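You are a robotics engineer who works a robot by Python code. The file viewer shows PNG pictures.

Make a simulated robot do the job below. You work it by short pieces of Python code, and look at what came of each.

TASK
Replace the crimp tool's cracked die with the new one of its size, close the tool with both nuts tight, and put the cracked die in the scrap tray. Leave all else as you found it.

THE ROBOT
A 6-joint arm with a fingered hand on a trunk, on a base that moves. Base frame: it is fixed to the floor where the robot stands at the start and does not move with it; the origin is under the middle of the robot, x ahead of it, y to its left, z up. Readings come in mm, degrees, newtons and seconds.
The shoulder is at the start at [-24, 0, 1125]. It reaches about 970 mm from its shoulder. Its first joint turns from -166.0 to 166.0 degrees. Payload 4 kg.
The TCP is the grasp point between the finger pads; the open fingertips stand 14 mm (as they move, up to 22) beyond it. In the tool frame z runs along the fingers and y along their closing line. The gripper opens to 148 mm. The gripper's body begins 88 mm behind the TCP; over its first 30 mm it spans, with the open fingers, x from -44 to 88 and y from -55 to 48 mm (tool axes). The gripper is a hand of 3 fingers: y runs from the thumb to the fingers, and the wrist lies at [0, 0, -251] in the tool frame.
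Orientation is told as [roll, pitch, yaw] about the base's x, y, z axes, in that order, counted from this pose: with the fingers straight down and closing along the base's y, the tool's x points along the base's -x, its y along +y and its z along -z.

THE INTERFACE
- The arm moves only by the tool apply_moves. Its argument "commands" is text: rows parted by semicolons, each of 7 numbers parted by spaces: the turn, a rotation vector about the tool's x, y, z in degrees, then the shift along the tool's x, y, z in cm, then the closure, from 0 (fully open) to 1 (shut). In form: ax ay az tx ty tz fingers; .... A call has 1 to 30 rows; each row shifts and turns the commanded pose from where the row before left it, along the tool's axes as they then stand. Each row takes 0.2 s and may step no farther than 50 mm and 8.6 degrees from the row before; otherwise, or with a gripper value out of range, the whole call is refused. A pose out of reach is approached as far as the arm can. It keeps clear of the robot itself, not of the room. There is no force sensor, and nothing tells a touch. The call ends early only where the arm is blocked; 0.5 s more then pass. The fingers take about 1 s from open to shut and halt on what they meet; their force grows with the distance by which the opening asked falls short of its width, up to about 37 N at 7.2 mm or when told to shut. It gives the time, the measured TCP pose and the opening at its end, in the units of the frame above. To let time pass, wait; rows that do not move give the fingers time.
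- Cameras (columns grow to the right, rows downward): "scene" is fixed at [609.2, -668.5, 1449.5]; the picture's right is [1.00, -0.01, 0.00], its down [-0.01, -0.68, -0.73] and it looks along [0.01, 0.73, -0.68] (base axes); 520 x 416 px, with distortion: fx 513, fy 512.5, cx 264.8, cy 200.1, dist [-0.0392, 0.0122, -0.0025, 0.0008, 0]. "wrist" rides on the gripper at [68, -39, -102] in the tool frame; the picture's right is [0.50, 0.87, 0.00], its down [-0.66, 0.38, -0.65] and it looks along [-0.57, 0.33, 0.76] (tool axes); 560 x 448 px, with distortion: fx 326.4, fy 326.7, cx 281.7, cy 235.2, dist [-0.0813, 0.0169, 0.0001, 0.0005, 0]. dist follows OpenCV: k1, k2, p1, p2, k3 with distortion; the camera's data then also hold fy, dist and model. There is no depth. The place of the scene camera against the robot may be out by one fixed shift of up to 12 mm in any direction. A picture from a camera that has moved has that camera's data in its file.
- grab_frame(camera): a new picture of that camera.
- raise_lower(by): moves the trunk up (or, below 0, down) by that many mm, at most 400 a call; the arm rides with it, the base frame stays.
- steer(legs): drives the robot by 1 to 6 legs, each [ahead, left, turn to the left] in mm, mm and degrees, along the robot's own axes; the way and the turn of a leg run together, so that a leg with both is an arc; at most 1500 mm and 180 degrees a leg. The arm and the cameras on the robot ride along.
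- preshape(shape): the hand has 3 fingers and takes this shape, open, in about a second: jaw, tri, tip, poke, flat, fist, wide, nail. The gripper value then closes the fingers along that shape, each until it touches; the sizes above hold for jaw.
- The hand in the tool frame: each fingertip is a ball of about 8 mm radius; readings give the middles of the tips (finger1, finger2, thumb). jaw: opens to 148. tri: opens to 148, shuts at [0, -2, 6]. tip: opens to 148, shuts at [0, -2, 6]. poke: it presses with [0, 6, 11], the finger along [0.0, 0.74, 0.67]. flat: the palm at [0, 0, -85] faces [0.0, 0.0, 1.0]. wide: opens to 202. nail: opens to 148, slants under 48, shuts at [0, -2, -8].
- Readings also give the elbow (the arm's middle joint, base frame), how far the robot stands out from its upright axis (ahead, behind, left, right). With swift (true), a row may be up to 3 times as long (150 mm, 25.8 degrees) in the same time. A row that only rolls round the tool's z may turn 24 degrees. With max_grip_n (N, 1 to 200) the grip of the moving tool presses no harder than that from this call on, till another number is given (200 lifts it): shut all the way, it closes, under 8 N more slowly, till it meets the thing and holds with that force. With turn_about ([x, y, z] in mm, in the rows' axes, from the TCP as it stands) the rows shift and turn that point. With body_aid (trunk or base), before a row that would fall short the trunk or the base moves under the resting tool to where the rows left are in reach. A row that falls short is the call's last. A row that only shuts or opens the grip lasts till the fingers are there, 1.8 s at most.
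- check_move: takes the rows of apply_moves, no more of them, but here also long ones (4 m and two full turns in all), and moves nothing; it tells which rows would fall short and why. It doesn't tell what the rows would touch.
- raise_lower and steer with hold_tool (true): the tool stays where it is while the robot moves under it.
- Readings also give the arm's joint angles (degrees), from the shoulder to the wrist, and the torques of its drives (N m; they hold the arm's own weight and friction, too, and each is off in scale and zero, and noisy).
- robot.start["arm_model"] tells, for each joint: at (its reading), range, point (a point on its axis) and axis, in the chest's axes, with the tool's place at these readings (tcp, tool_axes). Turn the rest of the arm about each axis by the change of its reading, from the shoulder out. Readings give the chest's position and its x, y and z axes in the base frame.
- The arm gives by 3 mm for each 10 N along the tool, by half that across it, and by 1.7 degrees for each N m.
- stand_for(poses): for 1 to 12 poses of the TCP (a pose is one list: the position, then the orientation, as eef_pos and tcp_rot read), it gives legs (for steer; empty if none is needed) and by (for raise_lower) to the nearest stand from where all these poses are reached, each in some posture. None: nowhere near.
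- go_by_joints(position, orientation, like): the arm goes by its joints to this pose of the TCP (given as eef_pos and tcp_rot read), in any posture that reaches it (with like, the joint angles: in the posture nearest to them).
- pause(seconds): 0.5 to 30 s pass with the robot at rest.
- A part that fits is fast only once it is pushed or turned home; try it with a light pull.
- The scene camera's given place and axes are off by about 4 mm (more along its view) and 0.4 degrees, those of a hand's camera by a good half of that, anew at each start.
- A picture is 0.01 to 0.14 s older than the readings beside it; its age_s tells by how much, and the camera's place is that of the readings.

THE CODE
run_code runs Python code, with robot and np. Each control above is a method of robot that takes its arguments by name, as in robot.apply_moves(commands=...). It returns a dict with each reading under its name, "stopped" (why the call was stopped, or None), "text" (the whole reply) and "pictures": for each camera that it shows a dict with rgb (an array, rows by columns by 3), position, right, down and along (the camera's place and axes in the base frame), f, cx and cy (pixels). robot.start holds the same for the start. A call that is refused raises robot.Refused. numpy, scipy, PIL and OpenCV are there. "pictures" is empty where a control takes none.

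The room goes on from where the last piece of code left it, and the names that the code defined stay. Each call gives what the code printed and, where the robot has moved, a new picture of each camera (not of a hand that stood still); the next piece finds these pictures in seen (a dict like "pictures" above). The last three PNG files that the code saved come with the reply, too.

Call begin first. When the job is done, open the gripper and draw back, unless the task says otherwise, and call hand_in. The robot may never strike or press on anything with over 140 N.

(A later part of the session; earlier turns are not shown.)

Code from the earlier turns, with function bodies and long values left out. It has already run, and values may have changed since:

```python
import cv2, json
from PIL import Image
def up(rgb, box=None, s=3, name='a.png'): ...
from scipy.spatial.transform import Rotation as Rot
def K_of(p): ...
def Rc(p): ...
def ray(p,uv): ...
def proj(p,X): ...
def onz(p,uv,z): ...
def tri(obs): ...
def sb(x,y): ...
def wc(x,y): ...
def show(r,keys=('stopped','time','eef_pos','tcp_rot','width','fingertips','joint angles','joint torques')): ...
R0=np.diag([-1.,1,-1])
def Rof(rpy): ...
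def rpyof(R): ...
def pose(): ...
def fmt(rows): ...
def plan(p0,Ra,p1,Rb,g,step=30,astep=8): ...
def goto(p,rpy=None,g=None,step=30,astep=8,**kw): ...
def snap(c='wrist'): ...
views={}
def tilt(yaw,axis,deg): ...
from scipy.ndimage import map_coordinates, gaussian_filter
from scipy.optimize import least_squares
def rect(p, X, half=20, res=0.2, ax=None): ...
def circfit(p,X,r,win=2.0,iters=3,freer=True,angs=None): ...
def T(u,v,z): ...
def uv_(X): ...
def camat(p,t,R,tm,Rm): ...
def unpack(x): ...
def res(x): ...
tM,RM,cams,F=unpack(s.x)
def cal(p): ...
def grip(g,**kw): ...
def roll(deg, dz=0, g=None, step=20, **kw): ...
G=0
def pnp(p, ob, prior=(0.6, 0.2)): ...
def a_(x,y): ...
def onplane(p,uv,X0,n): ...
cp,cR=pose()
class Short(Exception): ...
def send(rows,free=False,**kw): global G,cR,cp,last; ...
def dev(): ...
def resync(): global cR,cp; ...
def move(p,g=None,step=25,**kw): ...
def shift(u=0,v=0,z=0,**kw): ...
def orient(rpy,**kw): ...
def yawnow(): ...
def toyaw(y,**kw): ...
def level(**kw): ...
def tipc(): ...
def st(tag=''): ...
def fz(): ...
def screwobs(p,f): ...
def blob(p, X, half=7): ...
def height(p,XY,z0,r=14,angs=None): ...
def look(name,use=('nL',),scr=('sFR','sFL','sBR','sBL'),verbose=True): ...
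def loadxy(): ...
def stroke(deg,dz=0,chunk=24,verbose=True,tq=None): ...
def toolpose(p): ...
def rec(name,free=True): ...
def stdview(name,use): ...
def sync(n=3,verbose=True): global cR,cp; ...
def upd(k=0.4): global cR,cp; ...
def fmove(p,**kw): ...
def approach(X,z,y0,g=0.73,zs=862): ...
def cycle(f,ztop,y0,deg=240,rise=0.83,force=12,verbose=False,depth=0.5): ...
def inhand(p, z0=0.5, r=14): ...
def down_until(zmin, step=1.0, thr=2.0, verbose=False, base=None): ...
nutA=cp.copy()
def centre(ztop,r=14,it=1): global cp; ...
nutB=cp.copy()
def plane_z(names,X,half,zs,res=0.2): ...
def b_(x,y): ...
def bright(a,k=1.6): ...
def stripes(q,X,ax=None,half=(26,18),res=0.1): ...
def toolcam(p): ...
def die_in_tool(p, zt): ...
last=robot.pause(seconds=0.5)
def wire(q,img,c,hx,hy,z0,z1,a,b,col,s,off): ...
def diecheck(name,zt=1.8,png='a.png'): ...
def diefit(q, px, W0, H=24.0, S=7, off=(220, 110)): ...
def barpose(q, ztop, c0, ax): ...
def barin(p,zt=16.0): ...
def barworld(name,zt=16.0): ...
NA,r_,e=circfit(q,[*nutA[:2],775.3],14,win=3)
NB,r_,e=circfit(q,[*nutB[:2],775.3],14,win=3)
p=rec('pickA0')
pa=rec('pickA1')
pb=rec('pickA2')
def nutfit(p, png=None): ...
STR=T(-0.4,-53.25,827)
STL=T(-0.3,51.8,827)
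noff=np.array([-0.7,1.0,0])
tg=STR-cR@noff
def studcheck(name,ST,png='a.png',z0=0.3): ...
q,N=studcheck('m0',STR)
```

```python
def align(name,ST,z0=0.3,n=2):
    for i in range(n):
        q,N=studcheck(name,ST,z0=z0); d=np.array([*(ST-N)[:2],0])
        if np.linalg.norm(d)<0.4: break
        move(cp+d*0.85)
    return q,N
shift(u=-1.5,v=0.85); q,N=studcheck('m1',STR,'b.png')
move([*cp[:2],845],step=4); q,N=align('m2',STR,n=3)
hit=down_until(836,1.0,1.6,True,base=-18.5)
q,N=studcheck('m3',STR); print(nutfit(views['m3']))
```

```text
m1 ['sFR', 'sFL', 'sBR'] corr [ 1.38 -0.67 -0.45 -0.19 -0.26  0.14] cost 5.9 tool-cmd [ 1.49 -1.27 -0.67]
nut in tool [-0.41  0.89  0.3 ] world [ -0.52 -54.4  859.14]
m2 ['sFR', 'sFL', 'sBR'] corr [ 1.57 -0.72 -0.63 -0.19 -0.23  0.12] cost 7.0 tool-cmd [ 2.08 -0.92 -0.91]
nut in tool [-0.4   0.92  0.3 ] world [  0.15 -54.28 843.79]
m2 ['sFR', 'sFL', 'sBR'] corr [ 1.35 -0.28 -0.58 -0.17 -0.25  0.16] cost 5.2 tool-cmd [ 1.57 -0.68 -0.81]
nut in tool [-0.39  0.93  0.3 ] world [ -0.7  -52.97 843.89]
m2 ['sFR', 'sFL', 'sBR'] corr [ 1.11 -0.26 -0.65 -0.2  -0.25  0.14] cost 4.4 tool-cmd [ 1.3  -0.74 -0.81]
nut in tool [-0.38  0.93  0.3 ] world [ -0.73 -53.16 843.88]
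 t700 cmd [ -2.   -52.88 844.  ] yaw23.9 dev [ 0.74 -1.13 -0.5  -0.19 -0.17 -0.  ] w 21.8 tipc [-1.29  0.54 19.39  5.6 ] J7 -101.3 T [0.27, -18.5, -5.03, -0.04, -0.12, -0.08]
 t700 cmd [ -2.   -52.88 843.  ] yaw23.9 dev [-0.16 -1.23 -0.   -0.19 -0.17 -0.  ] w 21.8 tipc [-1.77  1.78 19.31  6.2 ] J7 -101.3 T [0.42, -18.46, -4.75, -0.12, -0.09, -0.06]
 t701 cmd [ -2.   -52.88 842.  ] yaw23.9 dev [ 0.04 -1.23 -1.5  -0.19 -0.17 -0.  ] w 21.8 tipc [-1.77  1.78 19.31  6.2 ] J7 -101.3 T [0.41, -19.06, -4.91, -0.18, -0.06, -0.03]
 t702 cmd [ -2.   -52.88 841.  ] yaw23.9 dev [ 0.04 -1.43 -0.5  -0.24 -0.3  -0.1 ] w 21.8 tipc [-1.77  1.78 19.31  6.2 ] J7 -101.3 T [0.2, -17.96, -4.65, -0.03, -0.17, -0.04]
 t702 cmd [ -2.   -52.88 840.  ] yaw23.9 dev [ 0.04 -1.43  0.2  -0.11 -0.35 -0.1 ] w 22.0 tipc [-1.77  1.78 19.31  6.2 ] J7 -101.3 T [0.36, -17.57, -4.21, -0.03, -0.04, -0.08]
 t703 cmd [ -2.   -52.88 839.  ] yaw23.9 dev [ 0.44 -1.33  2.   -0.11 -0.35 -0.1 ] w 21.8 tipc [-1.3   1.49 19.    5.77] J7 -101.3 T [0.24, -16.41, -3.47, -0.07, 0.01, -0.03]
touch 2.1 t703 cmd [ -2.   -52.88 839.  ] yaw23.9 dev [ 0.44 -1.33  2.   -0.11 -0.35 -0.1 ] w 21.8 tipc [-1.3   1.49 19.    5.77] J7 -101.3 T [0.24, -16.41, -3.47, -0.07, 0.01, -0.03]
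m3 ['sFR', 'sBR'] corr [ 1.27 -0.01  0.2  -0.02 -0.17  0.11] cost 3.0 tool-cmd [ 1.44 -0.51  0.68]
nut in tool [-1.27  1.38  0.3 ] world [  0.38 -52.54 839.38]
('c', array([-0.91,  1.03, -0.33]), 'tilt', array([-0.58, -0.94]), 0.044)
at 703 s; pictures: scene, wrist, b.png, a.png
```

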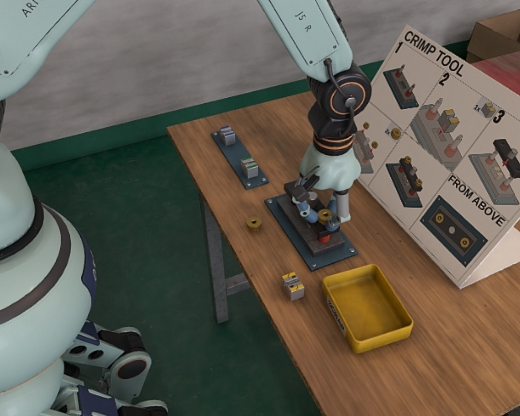

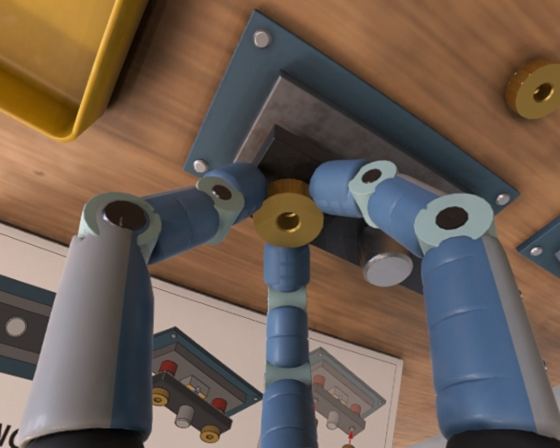

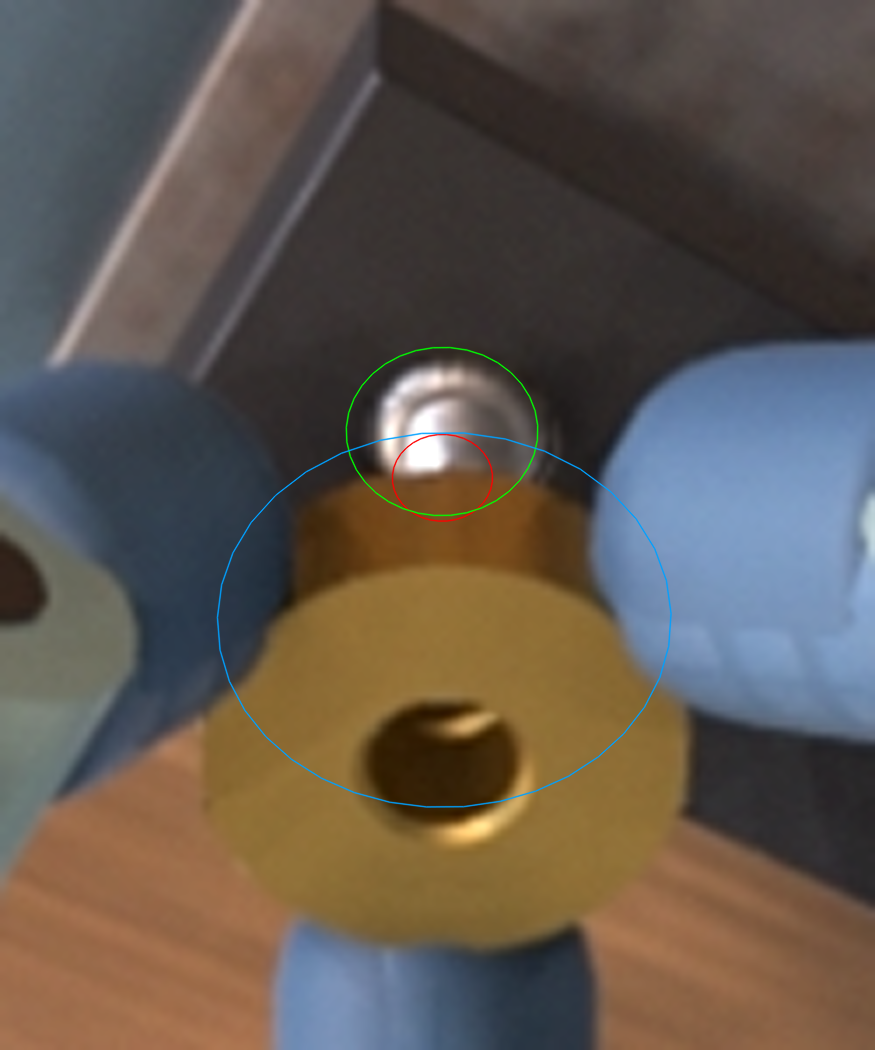

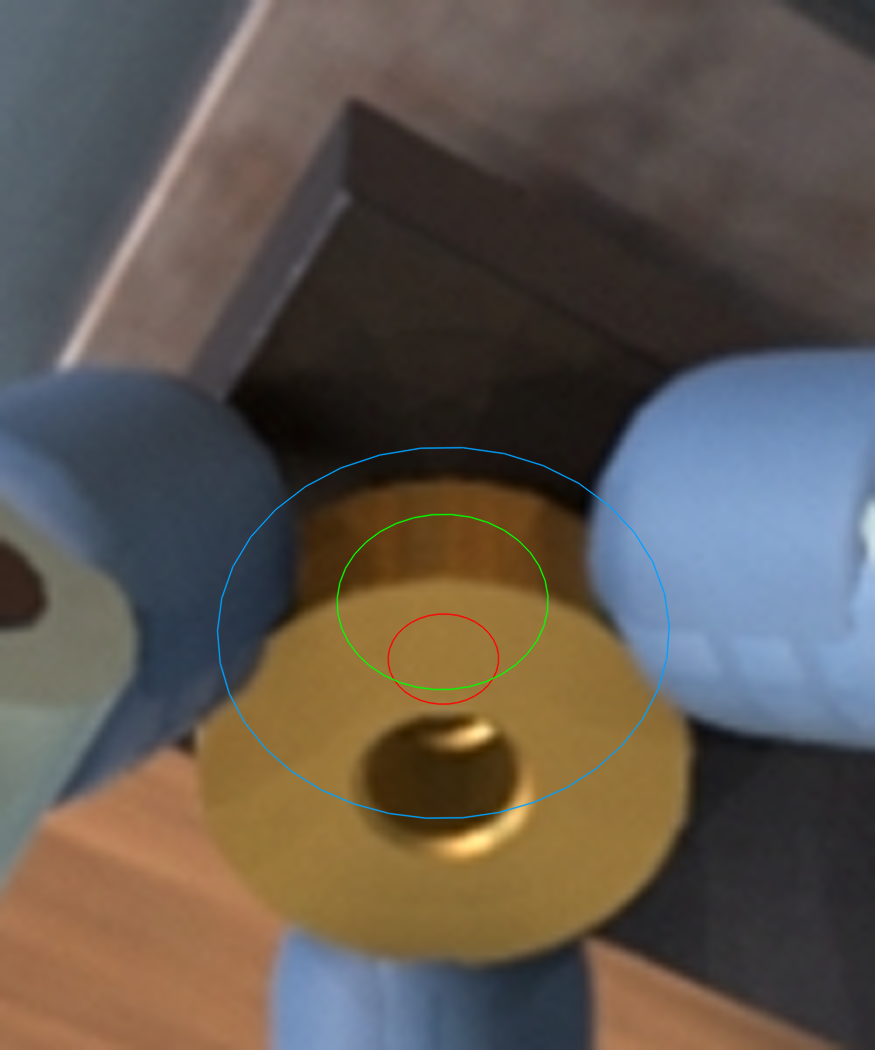

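```python
def roll_about(deg,dz,off):
    n=int(max(1,np.ceil(abs(deg)/8))); Rz=Rot.from_rotvec([0,0,-deg/n],degrees=True).as_matrix()
    t=np.array(off,float)-Rz@np.array(off,float); t[2]=-dz/n
    return send([[0,0,-deg/n,*(t/10),G]]*n)
def stroke2(deg,dz,off,chunk=48,tq=None,verbose=True):
    n=int(np.ceil(abs(deg)/chunk)); w0=last['width']
    for i in range(n):
        roll_about(deg/n,dz/n,off)
        if verbose: st()
        d=dev(); fx,fy=loadxy()
        if abs(last['width']-w0)>3 or np.hypot(*d[:2])>4.5 or np.hypot(fx,fy)>13:
            st('GUARD'); return 'guard'
        if tq is not None and abs(last['joint torques'][6]+0.08)>tq:
            st('TORQUE'); return 'torque'
    return 'ok'
noff=np.array([-0.8,1.0,0])
print(stroke2(48,0,noff)); print(stroke2(-288,-1.0,noff,tq=0.15))
a=fz(); z0=last['eef_pos'][2]; shift(z=2); st(); shift(z=3); st('pull'); print(a-fz(),last['eef_pos'][2]-z0)
```

```text
t704 cmd [ -0.99 -53.14 839.  ] yaw71.9 dev [ 0.32  0.7   2.1   0.14 -0.31 -0.5 ] w 21.8 tipc [-0.45  1.12 18.62  5.87] J7 -149.3 T [-0.21, -16.97, -2.71, -0.34, 0.43, -0.39]
ok
 t706 cmd [ -2.   -52.88 838.83] yaw23.9 dev [ 1.14  1.17  1.87  0.13 -0.14  0.2 ] w 22.5 tipc [-0.15  1.41 18.92  5.9 ] J7 -102.3 T [0.85, -16.69, -2.84, -0.25, 0.35, -0.04]
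 t708 cmd [ -2.47 -51.95 838.67] yaw-24.1 dev [ 1.26  0.12  0.53  0.1  -0.09  0.1 ] w 23.7 tipc [-1.58  0.75 19.29  5.33] J7 -54.2 T [1.77, -18.11, -3.72, -0.33, 0.12, -0.01]
 t709 cmd [ -2.11 -50.98 838.5 ] yaw-72.1 dev [ 1.61 -0.32  1.4   0.01 -0.18  0.3 ] w 23.5 tipc [-1.05  1.37 19.29  5.93] J7 -5.9 T [2.01, -17.61, -2.45, -0.26, 0.7, -0.02]
 t711 cmd [ -1.14 -50.6  838.33] yaw-120.1 dev [ 1.38 -1.36  1.37 -0.1  -0.22  0.4 ] w 23.2 tipc [-0.91  0.29 19.21  6.03] J7 42.2 T [1.78, -17.64, -2.47, -0.27, 0.69, -0.04]
 t712 cmd [ -0.21 -51.07 838.17] yaw-168.1 dev [ 1.84 -2.51  1.33 -0.15  0.    0.1 ] w 22.9 tipc [-0.87  0.26 19.18  5.7 ] J7 90.6 T [-0.53, -17.65, -2.85, 0.16, 0.44, -0.03]
 t714 cmd [  0.07 -52.07 838.  ] yaw-216.1 dev [ 1.08 -2.    1.9   0.11  0.12 -0.2 ] w 21.9 tipc [-1.85  0.27 19.26  5.83] J7 138.2 T [-0.01, -18.25, -4.52, 0.03, -0.08, -0.06]
ok
 t715 cmd [  0.07 -52.07 840.  ] yaw-216.1 dev [ 1.28 -1.   -0.4   0.    0.32  0.  ] w 22.1 tipc [-1.85  0.27 19.26  5.83] J7 138.1 T [0.01, -20.04, -5.63, 0.1, 0.02, -0.06]
pull t715 cmd [  0.07 -52.07 843.  ] yaw-216.1 dev [ 1.28 -2.   -2.9   0.    0.32  0.  ] w 21.7 tipc [-1.85  0.27 19.26  5.83] J7 138.2 T [-1.14, -22.95, -7.1, 0.24, -0.11, -0.01]
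4.699999999999999 0.20000000000004547
at 715 s; pictures: scene, wrist
```

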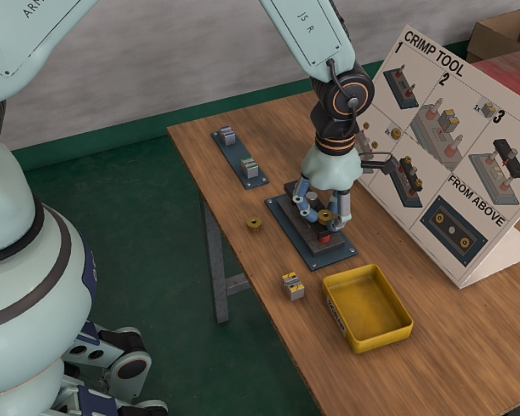

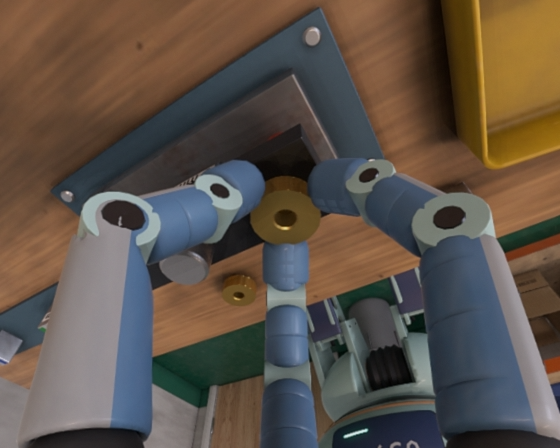

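```python
shift(z=-4); grip(0.73); st('open')
NR=T(-0.5,-53.2,0); NL=T(-0.3,51.5,0)
def tighten_cycle(Nn,zt,y0,force=12,tq=0.16,chunk=24,verbose=False,deg=240):
    approach(Nn,max(zt+0.3,835.5),y0); 
    p=rec('tc'); fit=nutfit(p); ztm=cp[2]-fit[1][2]
    X,r_,e,_,_=inhand(p,cp[2]-zt); d=cR@np.array([X[0]+0.3,X[1]-0.3,0])
    if e<0.2 and 0.6<np.linalg.norm(d)<3.5: move(cp+d*0.7)
    print('top~%.1f'%ztm,'off',X[:2]); grip(1.0,max_grip_n=force)
    n=int(np.ceil(deg/chunk)); w0=last['width']; tqs=[]
    for i in range(n):
        roll(-deg/n,-(0.83*deg/240 if zt>835.6 else 0)/n,step=12); t7=last['joint torques'][6]; tqs.append(t7)
        if verbose: st()
        d=dev(); fx,fy=loadxy()
        if abs(last['width']-w0)>3 or np.hypot(*d[:2])>4.5 or np.hypot(fx,fy)>14:
            st('GUARD'); print(tqs); return 'guard',i
        if t7+0.08>tq: st('TORQUE'); print(tqs); return 'torque',i
    st('end'); print(tqs); return 'ok',n
zt=839.8
for k in range(5):
    res_=tighten_cycle(NR,zt,23.85); print(k,zt,res_)
    if res_[0]!='ok': break
    zt-=0.83; grip(0.73)
```

```text
open t717 cmd [  0.07 -52.07 839.  ] yaw-216.1 dev [ 1.28 -2.    1.2   0.02  0.18  0.  ] w 39.3 tipc [-0.19 -0.24 28.07  5.67] J7 138.1 T [0.41, -18.1, -4.5, -0.01, -0.07, -0.07]
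top~840.0 off [-0.15  0.33]
end t735 cmd [ -0.58 -53.22 838.47] yaw-216.2 dev [ 0.71 -0.19  0.03  0.06  0.22  0.26] w 20.2 tipc [-0.12  0.62 18.62  5.93] J7 137.3 T [2.31, -19.97, -5.33, -0.36, 0.06, -0.02]
[-0.08, -0.06, -0.08, -0.07, -0.09, -0.06, -0.04, -0.06, -0.07, -0.02]
0 839.8 ('ok', 10)
top~837.6 off [ 0.85 -0.46]
end t754 cmd [ -1.7  -53.58 838.69] yaw-216.0 dev [ 0.49  0.19 -0.29  0.02 -0.04 -0.04] w 22.8 tipc [-1.25  0.31 18.92  5.6 ] J7 138.1 T [-0.68, -19.28, -4.06, 0.1, 0.51, 0.0]
[-0.06, -0.08, -0.02, -0.02, -0.08, -0.06, -0.04, -0.03, -0.08, 0.0]
1 838.9699999999999 ('ok', 10)
top~836.6 off [0.89 0.78]
end t772 cmd [ -0.95 -52.92 837.55] yaw-216.2 dev [ 0.77  0.58  0.05 -0.14  0.14 -0.08] w 20.8 tipc [-0.24  1.49 19.19  5.7 ] J7 138.5 T [2.85, -19.58, -4.43, -0.49, -0.01, -0.11]
[-0.09, -0.03, 0.0, -0.08, -0.09, -0.07, -0.06, -0.05, -0.05, -0.11]
2 838.1399999999999 ('ok', 10)
top~836.7 off [ 0.99 -0.47]
end t792 cmd [ -1.13 -53.35 836.66] yaw-216.3 dev [-0.24  0.05 -0.96  0.04 -0.    0.36] w 23.6 tipc [-0.58 -0.35 19.35  5.47] J7 137.6 T [-0.12, -19.27, -4.12, -0.01, 0.53, -0.05]
[-0.04, -0.05, -0.21, -0.07, -0.07, -0.03, -0.04, 0.02, -0.01, -0.05]
3 837.3099999999998 ('ok', 10)
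top~835.3 off [ 1.31 -0.45]
TORQUE t811 cmd [ -1.21 -53.71 835.72] yaw-216.2 dev [-0.01  1.21 -0.12 -0.12  0.2   0.18] w 23.3 tipc [ 0.41  0.66 19.39  5.07] J7 138.1 T [1.91, -18.87, -4.22, -0.17, 0.37, 0.21]
[-0.05, -0.05, -0.18, -0.03, -0.01, -0.1, -0.07, -0.09, -0.05, 0.21]
4 836.4799999999998 ('torque', 9)
at 811 s; pictures: scene, wrist
```

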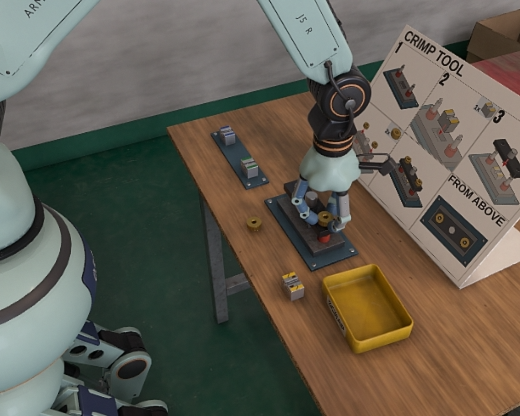

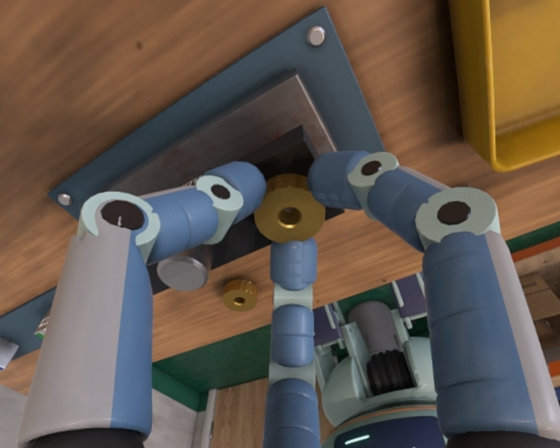

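```python
grip(0.73); st('open'); move([*cp[:2],866],step=10); upd(0.6); toyaw(23.85); sync(3)
approach(NB,777.0,23.85,g=0.73,zs=866); centre(775.6,it=2); st('down')
shift(z=-0.6); grip(1.0,max_grip_n=10); st('grip')
shift(z=10,step=4); pb=rec('pickB2'); print(inhand(pb,0.5)); print(nutfit(pb))
move([*cp[:2],866],step=12); upd(); toyaw(23.85)
noff=nutfit(rec('pickB3'))[1]; print(noff); z0B=noff[2]; noff[2]=0
tg=STL-cR@noff
fmove([*tg[:2],868],step=12); level(); fmove([*tg[:2],864],step=5); st()
q,N=studcheck('mB0',STL,z0=z0B)
```

```text
open t812 cmd [ -1.21 -53.71 835.72] yaw-216.2 dev [-0.91  0.81  1.58 -0.04  0.14 -0.12] w 40.7 tipc [ 0.77 -0.09 28.22  5.8 ] J7 138.4 T [0.08, -18.29, -4.57, -0.03, -0.1, -0.08]
sync [-0.83 -0.05  0.29  0.1   0.17 -0.05]
centre [ 0.06 -0.99  1.76] r 13.84 e 0.05
centre [ 0.19 -0.52  1.76] r 13.89 e 0.05
down t823 cmd [-94.89  41.9  777.36] yaw23.8 dev [ 1.03  0.35  0.04 -0.05 -0.15 -0.03] w 40.1 tipc [ 0.13 -0.41 27.89  5.7 ] J7 -86.3 T [-0.38, -16.86, -2.09, -0.09, -0.05, -0.05]
grip t825 cmd [-94.89  41.9  776.76] yaw23.8 dev [ 1.03  0.35  0.54 -0.05 -0.15 -0.03] w 23.2 tipc [ 0.76  0.38 18.73  6.2 ] J7 -86.3 T [-0.29, -16.51, -2.38, 0.0, -0.06, -0.09]
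(array([ 1.74, -0.17,  0.5 ]), np.float64(13.900545159790262), 0.10450103144983833, array([ 2.23, -0.55,  0.5 ]), np.float64(4.400514879638798))
('c', array([0.71, 0.43, 2.07]), 'tilt', array([ 0.77, -1.19]), 0.044)
[0.71 0.29 2.18]
 t831 cmd [  0.73  51.38 864.52] yaw23.8 dev [ 0.51  0.01  0.78 -0.04 -0.11 -0.03] w 22.8 tipc [ 0.76  0.38 18.73  6.2 ] J7 -86.6 T [-0.65, -17.75, -4.5, -0.07, -0.1, -0.04]
mB0 ['sFL'] corr [-0.27  0.99  0.43  0.2   0.09 -0.09] cost 2.7 tool-cmd [-0.17  1.07  0.55]
nut in tool [0.77 0.28 2.18] world [  0.24  52.72 862.89]
at 831 s; pictures: scene, wrist, a.png
```

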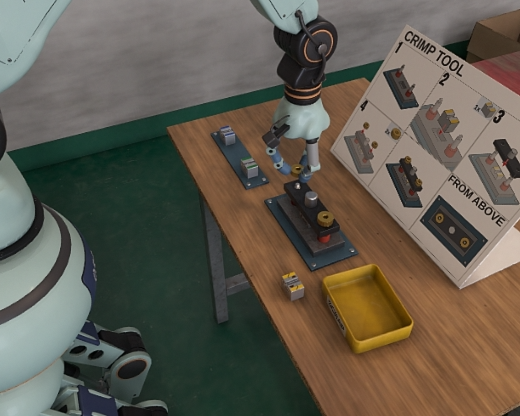

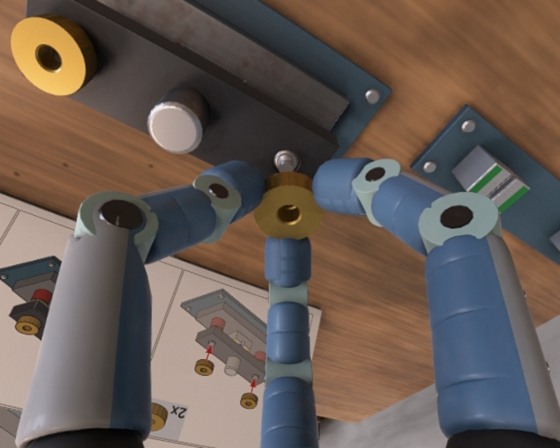

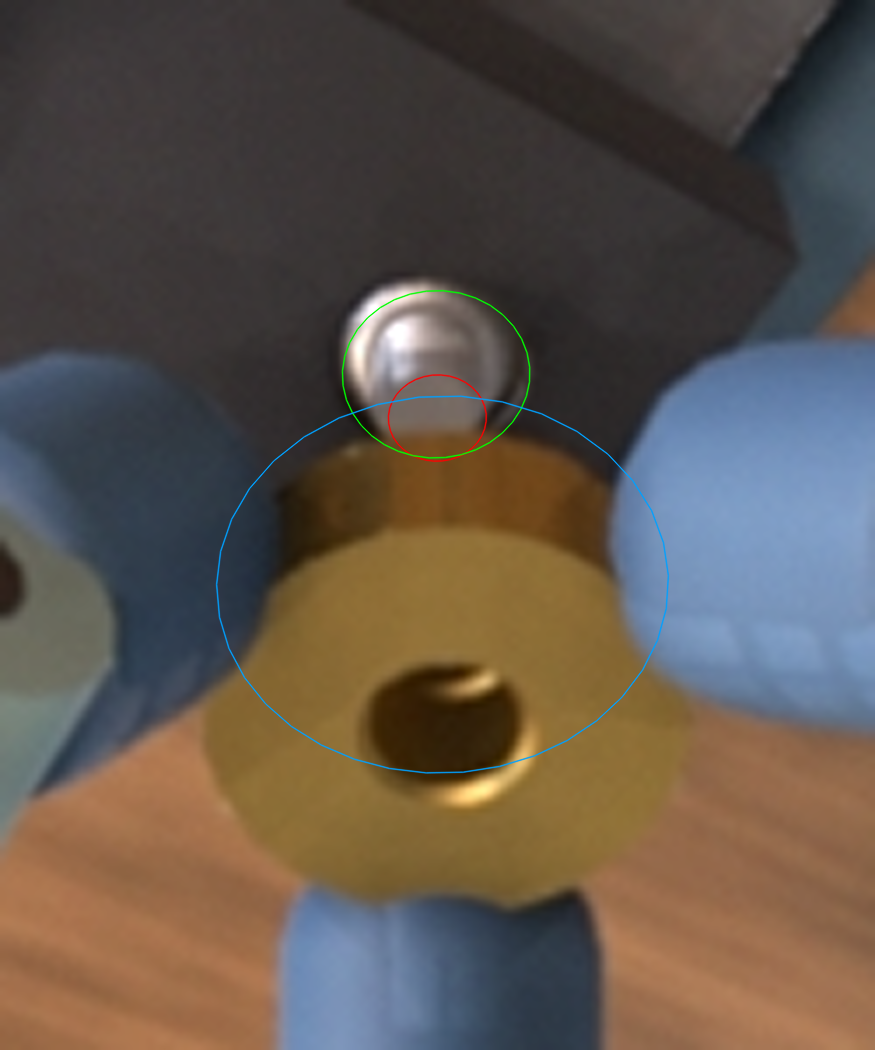

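```python
shift(u=-0.4,v=-0.7); q,N=studcheck('mB1',STL,'b.png',z0=z0B)
move([*cp[:2],847],step=4); q,N=align('mB2',STL,z0=z0B,n=2)
hit=down_until(838,1.0,1.6,True,base=-18.3)
print(nutfit(rec('mB3')))
if hit:
    print(stroke2(48,0,noff)); print(stroke2(-228,-0.8,noff,tq=0.2))
    a=fz(); z0=last['eef_pos'][2]; shift(z=2); st(); shift(z=2.5); st('pull'); print(a-fz(),last['eef_pos'][2]-z0)
```

```text
mB1 ['sFL'] corr [-0.04  0.87  0.37  0.18  0.05 -0.09] cost 2.0 tool-cmd [-0.4   0.83  0.43]
nut in tool [0.79 0.27 2.18] world [ -0.49  51.88 862.77]
mB2 ['sFL'] corr [-0.01  0.49  0.23  0.08  0.03 -0.05] cost 0.6 tool-cmd [0.03 0.37 0.26]
nut in tool [ 0.52 -0.08  2.18] world [ -0.02  50.92 845.08]
mB2 ['sFL'] corr [ 0.41  0.36  0.15  0.06 -0.05 -0.05] cost 0.6 tool-cmd [0.58 0.02 0.25]
nut in tool [ 0.54 -0.05  2.18] world [  0.1   51.16 845.07]
 t834 cmd [ -0.25  51.97 846.  ] yaw23.8 dev [ 0.34  0.57  0.6  -0.04 -0.11 -0.03] w 22.7 tipc [ 0.73 -0.29 19.56  5.4 ] J7 -86.6 T [-0.12, -18.19, -4.84, -0.03, -0.07, -0.08]
 t835 cmd [ -0.25  51.97 845.  ] yaw23.8 dev [ 1.04 -0.73  0.2  -0.04 -0.11 -0.03] w 22.7 tipc [ 0.73 -0.29 19.56  5.4 ] J7 -86.6 T [-0.29, -18.18, -4.97, -0.04, -0.09, -0.08]
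 t836 cmd [ -0.25  51.97 844.  ] yaw23.8 dev [ 0.24  0.07 -0.9  -0.04 -0.11 -0.03] w 23.3 tipc [ 0.73 -0.29 19.56  5.4 ] J7 -86.6 T [-0.36, -18.29, -4.25, -0.02, -0.05, -0.07]
 t836 cmd [ -0.25  51.97 843.  ] yaw23.8 dev [ 0.04 -0.63 -0.2  -0.04 -0.11 -0.03] w 23.7 tipc [ 0.73 -0.29 19.56  5.4 ] J7 -86.5 T [-0.82, -17.4, -3.48, 0.0, 0.28, -0.03]
 t837 cmd [ -0.25  51.97 842.  ] yaw23.8 dev [ 1.64 -0.53  1.7  -0.04 -0.11 -0.03] w 23.5 tipc [ 0.73 -0.29 19.56  5.4 ] J7 -86.5 T [-0.71, -18.01, -4.17, 0.09, 0.28, -0.08]
 t837 cmd [ -0.25  51.97 841.  ] yaw23.8 dev [ 1.54 -0.53  2.2   0.09 -0.16 -0.03] w 24.8 tipc [ 0.73 -0.29 19.56  5.4 ] J7 -86.5 T [-1.01, -16.38, -2.95, 0.18, 0.39, -0.09]
touch 1.9 t837 cmd [ -0.25  51.97 841.  ] yaw23.8 dev [ 1.54 -0.53  2.2   0.09 -0.16 -0.03] w 24.8 tipc [ 0.73 -0.29 19.56  5.4 ] J7 -86.5 T [-1.01, -16.38, -2.95, 0.18, 0.39, -0.09]
('c', array([ 0.18, -0.13,  2.07]), 'tilt', array([-0.09, -0.54]), 0.055)
 t839 cmd [ -0.27  52.59 841.  ] yaw71.8 dev [ 1.51  0.21  1.9   0.36 -0.19 -0.43] w 23.0 tipc [ 1.62 -0.17 19.49  5.47] J7 -134.5 T [0.14, -16.96, -2.68, -0.37, 0.89, -0.36]
ok
 t841 cmd [ -0.24  52.   840.84] yaw26.2 dev [ 2.04  0.64  1.56  0.05 -0.06  0.67] w 23.6 tipc [ 2.32 -0.24 19.49  5.63] J7 -89.6 T [0.79, -15.37, -0.9, -0.32, 1.58, -0.06]
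 t843 cmd [ -0.64  51.56 840.68] yaw-19.4 dev [ 2.73 -0.3   2.32  0.01  0.03  0.67] w 23.0 tipc [ 1.63 -0.38 19.31  5.53] J7 -44.6 T [-1.6, -16.35, -2.14, 0.48, 1.15, -0.03]
 t844 cmd [ -1.24  51.54 840.52] yaw-65.0 dev [ 2.07 -1.44  1.78  0.05 -0.06  0.67] w 23.3 tipc [ 1.7   0.25 19.05  5.9 ] J7 1.1 T [-2.21, -17.2, -2.03, 0.41, 0.93, -0.08]
 t846 cmd [ -1.67  51.95 840.36] yaw-110.6 dev [ 1.13 -2.44  1.94 -0.22 -0.31  0.57] w 23.3 tipc [ 1.7   0.25 19.05  5.9 ] J7 47.4 T [-2.13, -16.57, -1.88, 0.41, 0.8, -0.08]
 t847 cmd [ -1.67  52.55 840.2 ] yaw-156.2 dev [-0.92 -2.48  0.2  -0.08 -0.01  0.47] w 23.5 tipc [ 1.7   0.7  18.84  5.5 ] J7 92.9 T [-2.55, -18.01, -3.83, 0.43, 0.05, -0.09]
ok
 t848 cmd [ -1.67  52.55 842.2 ] yaw-156.2 dev [-0.82 -2.58 -1.3  -0.12  0.08  0.37] w 23.6 tipc [ 1.7   0.7  18.84  5.5 ] J7 92.9 T [-2.07, -19.75, -5.35, 0.44, -0.1, -0.04]
pull t848 cmd [ -1.67  52.55 844.7 ] yaw-156.2 dev [ 0.08 -2.38 -1.8  -0.16  0.17  0.57] w 23.5 tipc [ 1.7   0.7  18.84  5.5 ] J7 92.9 T [-1.97, -22.43, -6.03, 0.43, -0.02, -0.02]
4.419999999999998 2.5
at 848 s; pictures: scene, wrist, b.png, a.png
```

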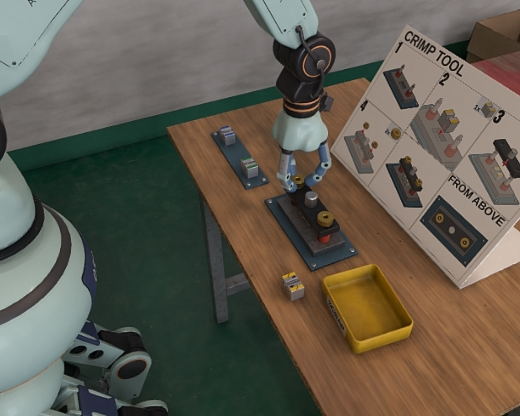

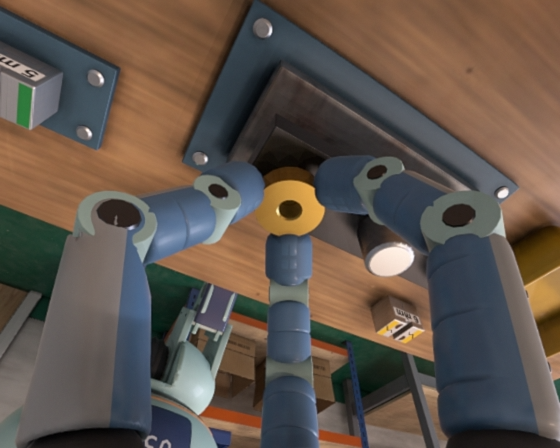

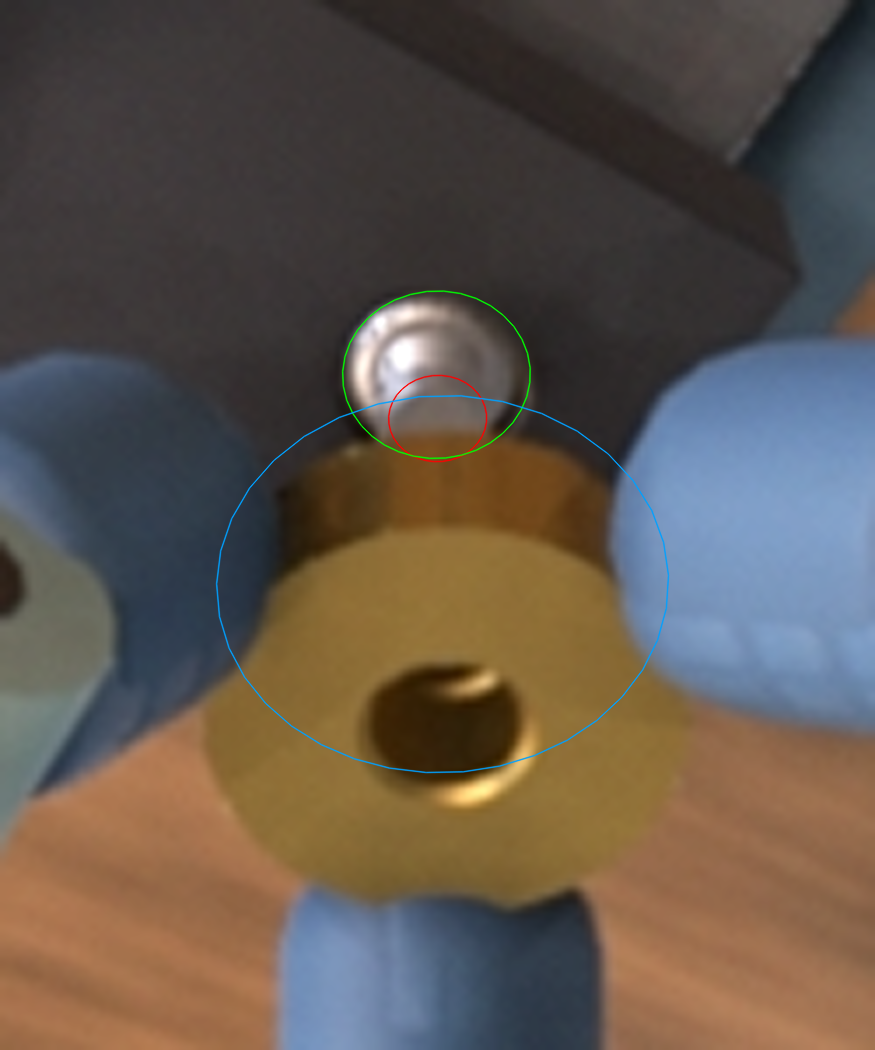

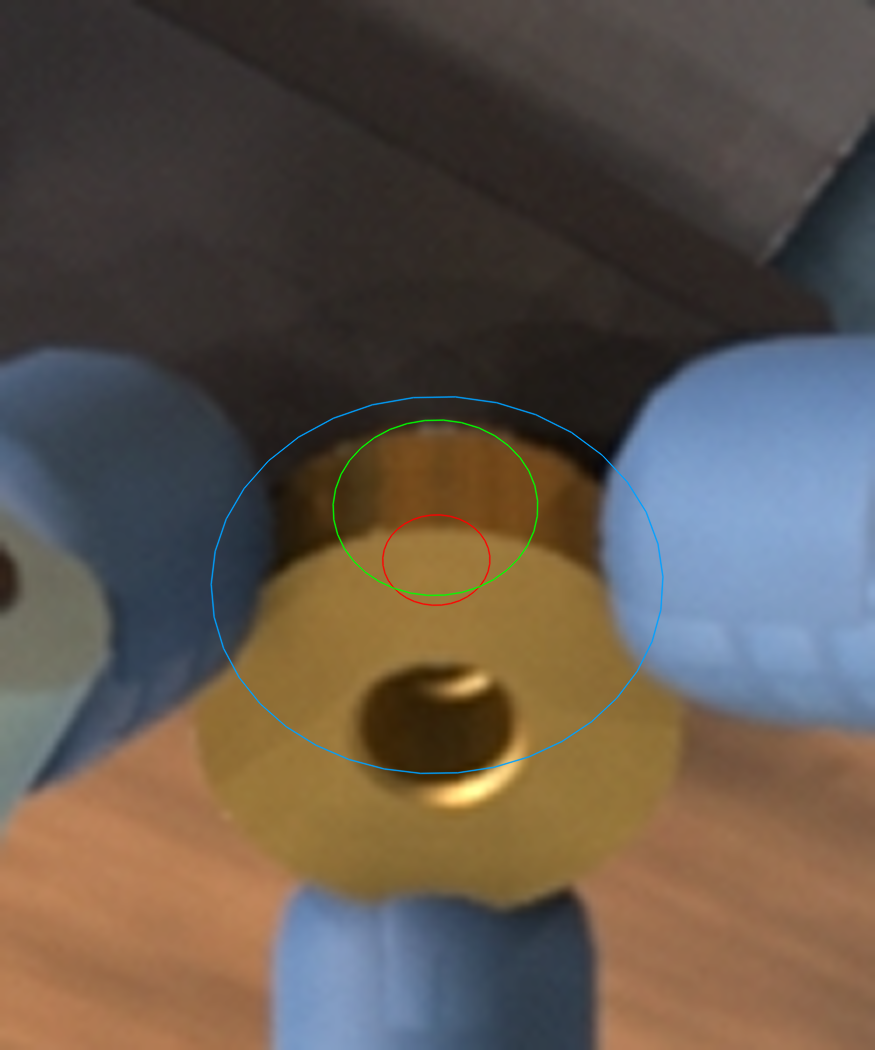

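```python
shift(z=-3.5); grip(0.73); st('open')
zt=839.7
for k in range(7):
    res_=tighten_cycle(NL,zt,83.85); print(k,zt,res_)
    if res_[0]!='ok': break
    zt-=0.83; grip(0.73)
```

```text
open t849 cmd [ -1.67  52.55 841.2 ] yaw-156.2 dev [ 0.28 -0.78  0.7  -0.04 -0.11  0.07] w 40.7 tipc [ 0.36  0.09 28.51  6.07] J7 93.1 T [-0.08, -18.33, -4.51, 0.06, -0.09, -0.05]
top~840.3 off [ 0.37 -0.43]
end t868 cmd [ -0.19  51.2  839.01] yaw-156.0 dev [ 0.88 -1.25  0.49  0.03 -0.15 -0.13] w 23.4 tipc [-1.15 -1.54 18.76  5.33] J7 92.8 T [-0.6, -20.46, -5.56, -0.07, 0.11, -0.07]
[-0.02, -0.07, -0.06, -0.09, -0.08, -0.06, -0.04, -0.04, -0.05, -0.07]
0 839.7 ('ok', 10)
top~839.3 off [ 1.34 -0.61]
end t887 cmd [ -0.22  50.72 838.31] yaw-156.3 dev [ 1.11  0.8   0.79  0.21 -0.15  0.19] w 23.4 tipc [-0.84 -0.2  19.    5.6 ] J7 92.6 T [0.9, -20.14, -4.7, -0.14, 0.48, -0.06]
[-0.03, -0.1, -0.05, -0.05, -0.06, -0.02, -0.06, -0.06, -0.09, -0.06]
1 838.87 ('ok', 10)
top~838.2 off [ 0.67 -0.25]
end t907 cmd [  0.05  50.92 837.97] yaw-156.2 dev [-0.65 -0.69  0.13 -0.23  0.07 -0.23] w 24.1 tipc [ 0.33 -0.4  18.9   5.9 ] J7 93.8 T [-0.02, -19.84, -5.47, 0.05, -0.16, -0.07]
[-0.08, -0.05, -0.05, -0.08, -0.06, -0.07, -0.07, -0.08, -0.08, -0.07]
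2 838.04 ('ok', 10)
top~837.1 off [ 0.91 -0.99]
end t928 cmd [ -0.07  50.24 836.84] yaw-156.2 dev [-0.02  1.28  0.26 -0.02  0.23 -0.07] w 22.3 tipc [ 0.09 -0.2  19.01  5.8 ] J7 93.1 T [0.86, -20.22, -6.49, -0.14, -0.73, -0.06]
[-0.02, -0.02, -0.06, -0.02, -0.04, -0.06, -0.02, -0.04, -0.1, -0.06]
3 837.2099999999999 ('ok', 10)
top~837.6 off [ 0.99 -1.11]
end t949 cmd [  0.16  50.65 835.66] yaw-156.2 dev [-0.57 -0.29  1.04 -0.07 -0.15 -0.14] w 23.2 tipc [ 1.59 -0.07 19.52  6.1 ] J7 93.2 T [-0.31, -21.65, -6.69, -0.02, -0.49, -0.08]
[-0.09, -0.03, -0.02, -0.1, -0.02, -0.11, -0.05, -0.12, 0.0, -0.08]
4 836.3799999999999 ('ok', 10)
top~836.1 off [ 0.56 -0.79]
TORQUE t961 cmd [ -0.39  50.19 836.07] yaw11.8 dev [-1.45 -0.35 -0.57 -0.03 -0.27  0.46] w 23.2 tipc [-0.57  0.01 19.13  5.  ] J7 -75.4 T [0.98, -20.06, -4.8, -0.06, 0.01, 0.13]
[-0.09, -0.01, 0.13]
5 835.5499999999998 ('torque', 2)
at 961 s; pictures: scene, wrist
```

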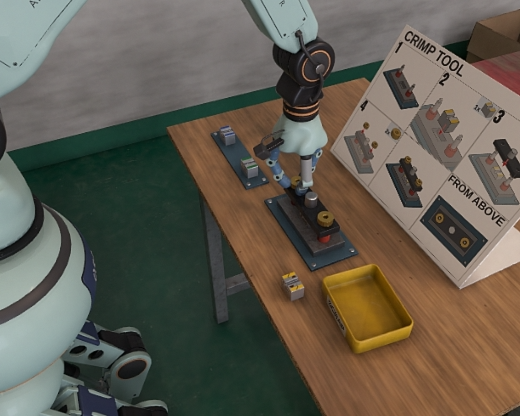

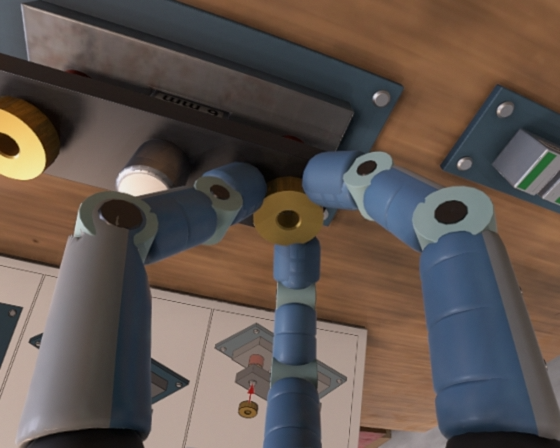

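```python
def final_tighten(Nn,y0,force,nmax=16,stepdeg=4,tmax=0.75):
    grip(0.73); approach(Nn,835.3,y0)
    for i in range(2):
        p=rec('tc'); X,r_,e,_,_=inhand(p,cp[2]-835.0); d=cR@np.array([X[0]+0.3,X[1]-0.3,0]); print('off',X[:2],round(r_,2))
        if e<0.2 and 0.6<np.linalg.norm(d)<3.5: move(cp+d*0.7)
        else: break
    p0=rec('ft0'); grip(1.0,max_grip_n=force); st('grip'); w0=last['width']; out=[]
    for i in range(nmax):
        roll(-stepdeg); t7=last['joint torques'][6]+0.07; fx,fy=loadxy(); out.append(round(t7,2))
        print(i,'tq %.2f'%t7,'w',last['width'],'tipc',tipc(),'load %.0f %.0f'%(fx,fy),'T1',fz())
        if abs(last['width']-w0)>3.5 or np.hypot(fx,fy)>16: print('GUARD'); break
        if t7>tmax: break
    p1=rec('ft1'); grip(0.73); p2=rec('ft2')
    up(np.hstack([q['rgb'][140:300,200:380] for q in (p0,p1,p2)]),None,2.8,'a.png'); return out
final_tighten(NL,-1.15,22)
```

```text
off [-0.13  0.36] 14.11
grip t968 cmd [ -0.48  50.89 835.98] yaw-1.3 dev [ 0.12 -0.15  0.02 -0.18 -0.05 -0.05] w 20.9 tipc [ 0.03  0.75 18.65  5.6 ] J7 -61.3 T [-1.24, -18.92, -5.51, 0.15, -0.27, 0.0]
0 tq 0.04 w 21.0 tipc [-0.61  0.64 18.55  6.13] load 1 -0 T1 -18.22
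1 tq 0.03 w 21.1 tipc [ 0.31  0.55 18.46  5.53] load 1 0 T1 -18.08
2 tq 0.15 w 21.1 tipc [-0.83  0.8  18.72  5.33] load 1 1 T1 -18.0
3 tq 0.27 w 21.3 tipc [-0.86  0.79 18.71  5.23] load 0 1 T1 -17.87
4 tq 0.37 w 21.3 tipc [ 0.25  1.02 18.92  5.2 ] load 1 -1 T1 -18.78
5 tq 0.10 w 18.9 tipc [-8.09  9.52 22.19  1.83] load 0 -16 T1 -24.47
GUARD
at 973 s; pictures: scene, wrist, a.png
```

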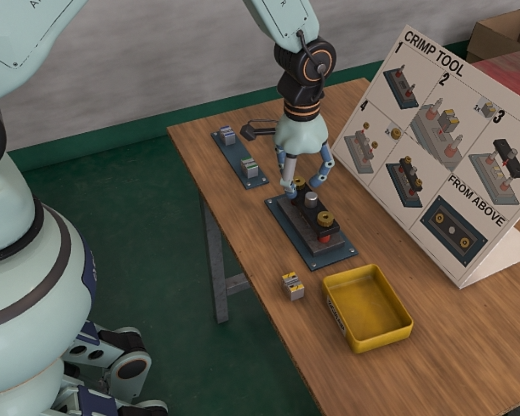

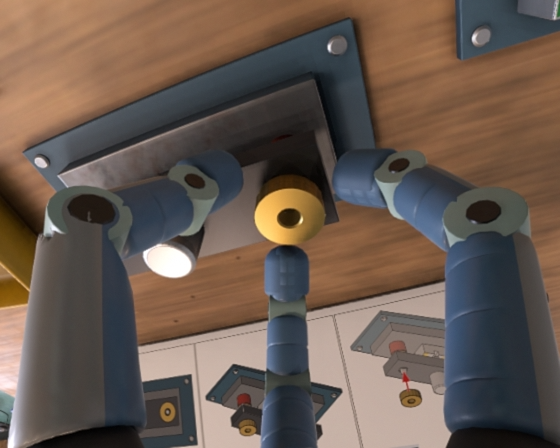

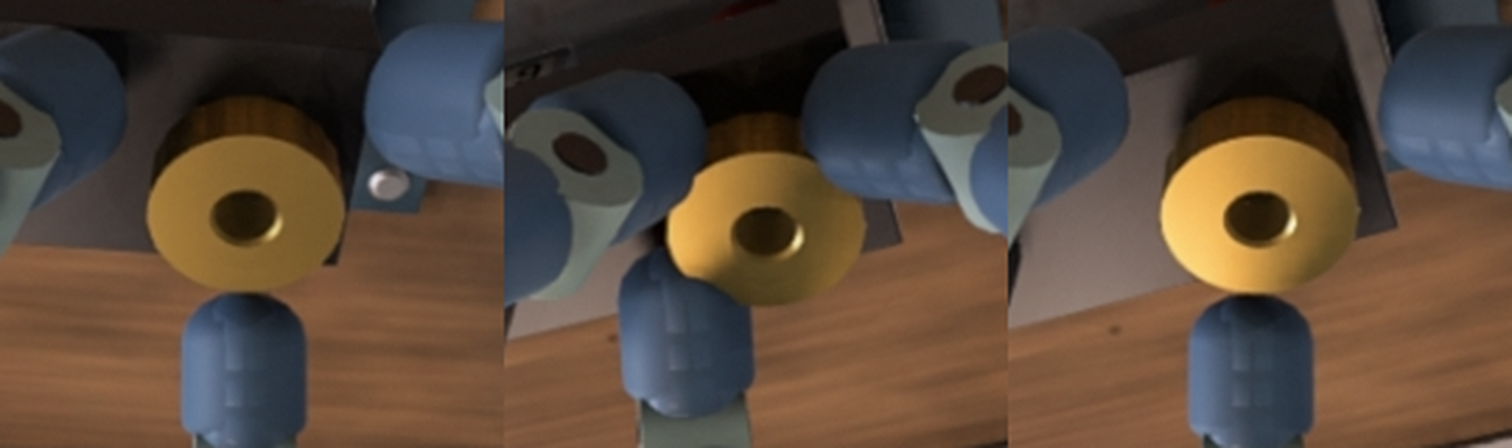

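```python
def final_tighten(Nn,y0,force,nmax=16,stepdeg=4,tmax=0.75,tag='ft'):
    grip(0.73); approach(Nn,834.9,y0)
    for i in range(2):
        p=rec('tc'); X,r_,e,_,_=inhand(p,cp[2]-835.0); d=cR@np.array([X[0]+0.2,X[1]-0.2,0]); print('off',X[:2],round(r_,2))
        if e<0.2 and 0.6<np.linalg.norm(d)<3.5: move(cp+d*0.7)
        else: break
    p0=rec(tag+'0'); grip(1.0,max_grip_n=force); st('grip'); w0=last['width']; out=[]
    for i in range(nmax):
        roll(-stepdeg); t7=last['joint torques'][6]+0.07; fx,fy=loadxy(); out.append(round(t7,2))
        print(i,'tq %.2f'%t7,'w',last['width'],'tipc',tipc(),'load %.0f %.0f'%(fx,fy),'T1',fz())
        if abs(last['width']-w0)>3.5 or np.hypot(fx,fy)>12: print('GUARD'); break
        if t7>tmax: break
    p1=rec(tag+'1'); grip(0.73); p2=rec(tag+'2')
    up(np.hstack([q['rgb'][140:300,200:380] for q in (p0,p1,p2)]),None,2.8,'a.png'); return out
final_tighten(NL,-16.15,15,nmax=12,stepdeg=2,tmax=0.33,tag='fl')
```

```text
off [ 0.08 -0.56] 13.91
off [-1.09 -0.12] 14.17
grip t979 cmd [ -0.62  50.68 835.02] yaw-16.0 dev [-0.84  0.3  -0.72 -0.06  0.11  0.05] w 24.8 tipc [-1.23  1.09 19.45  5.37] J7 -46.8 T [-0.29, -17.57, -4.57, -0.03, -0.33, -0.06]
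0 tq 0.02 w 23.7 tipc [-0.57  1.19 18.81  5.03] load 1 1 T1 -17.73
1 tq 0.13 w 23.0 tipc [-0.45  1.44 19.05  4.93] load 2 -0 T1 -18.12
2 tq 0.17 w 23.1 tipc [-0.22  0.04 19.24  5.5 ] load 3 -1 T1 -18.66
3 tq 0.18 w 23.1 tipc [-0.22  0.04 19.24  5.5 ] load 2 0 T1 -18.0
4 tq 0.22 w 23.2 tipc [-0.22  0.04 19.24  5.5 ] load 3 -1 T1 -18.4
5 tq 0.25 w 23.1 tipc [-0.22  0.04 19.24  5.5 ] load 2 0 T1 -18.28
6 tq 0.27 w 23.3 tipc [-0.33 -0.02 19.18  5.17] load 1 0 T1 -18.01
7 tq 0.30 w 23.3 tipc [-0.33 -0.02 19.18  5.17] load 0 0 T1 -18.25
8 tq 0.26 w 23.7 tipc [-0.33 -0.02 19.18  5.17] load 0 1 T1 -17.99
9 tq 0.33 w 23.9 tipc [-0.33 -0.02 19.18  5.17] load 0 0 T1 -18.36
10 tq 0.32 w 23.7 tipc [-0.33 -0.02 19.18  5.17] load 0 1 T1 -18.36
11 tq 0.26 w 22.6 tipc [-0.74  1.76 18.57  4.83] load 0 -4 T1 -19.97
at 987 s; pictures: scene, wrist, a.png
```

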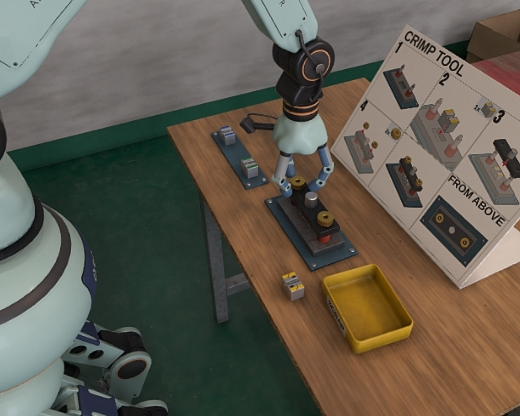

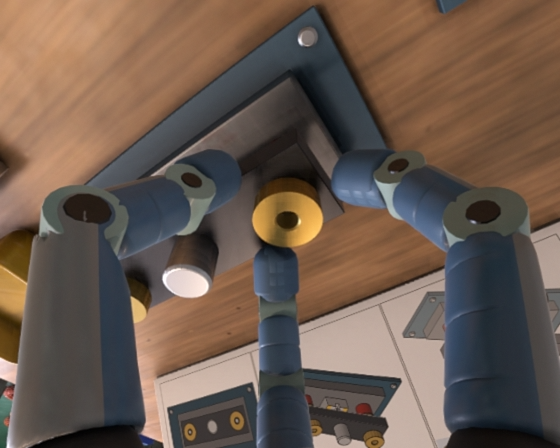

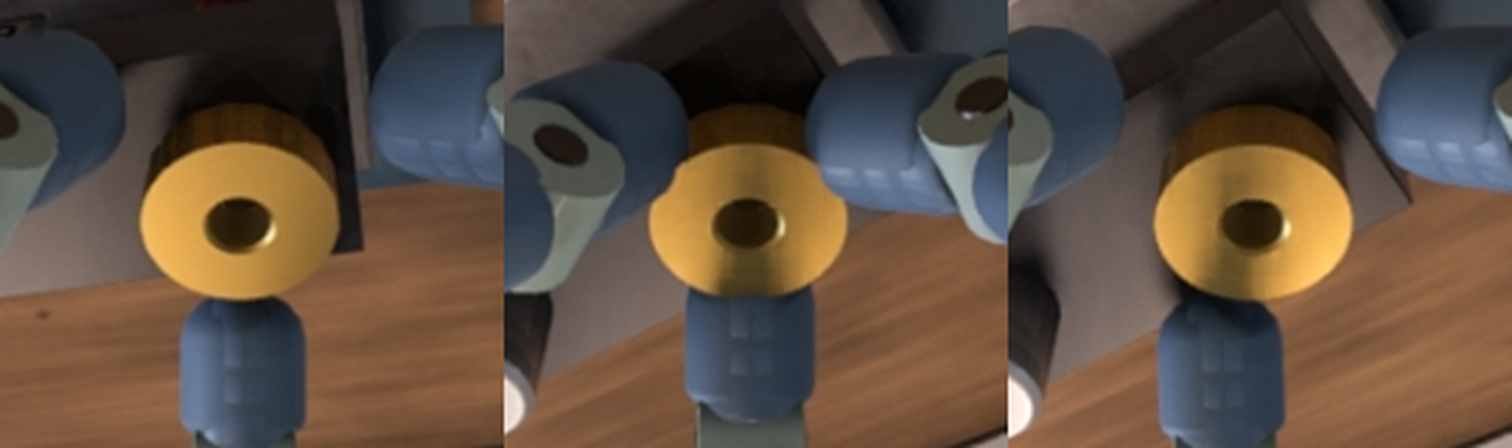

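```python
def unwrap(name,zt=835.0,az0=None,span=70):
    p=views[name]; q=cal(p); 
    X,r_,e=circfit(q,[*p['cp'][:2],zt],14,win=3)
    cam=np.array(q['position'])-X; a0=np.degrees(np.arctan2(cam[1],cam[0]))
    az0=a0 if az0 is None else az0
    an=np.radians(az0+np.arange(-span,span,0.125)); zs=zt+np.arange(2,-12,-0.1)
    Q=np.stack([X[0]+14*np.cos(an)[None]+0*zs[:,None],X[1]+14*np.sin(an)[None]+0*zs[:,None],zs[:,None]+0*an[None]],-1)
    uv=proj(q,Q.reshape(-1,3)).reshape(*Q.shape[:2],2).astype(np.float32)
    im=cv2.remap(p['rgb'],uv[...,0],uv[...,1],cv2.INTER_CUBIC); print(name,'cam az',round(a0,1)); return bright(im,2.2)
im=np.vstack([unwrap(n,az0=188) for n in ('ft0','ft2','fl0','fl2')])
for x in range(0,im.shape[1],80): cv2.line(im,(x,0),(x,10),(255,0,0),1)
Image.fromarray(im).save('a.png')
```

```text
ft0 cam az -149.8
ft2 cam az -173.2
fl0 cam az -165.2
fl2 cam az 171.3
at 987 s; pictures: a.png
```

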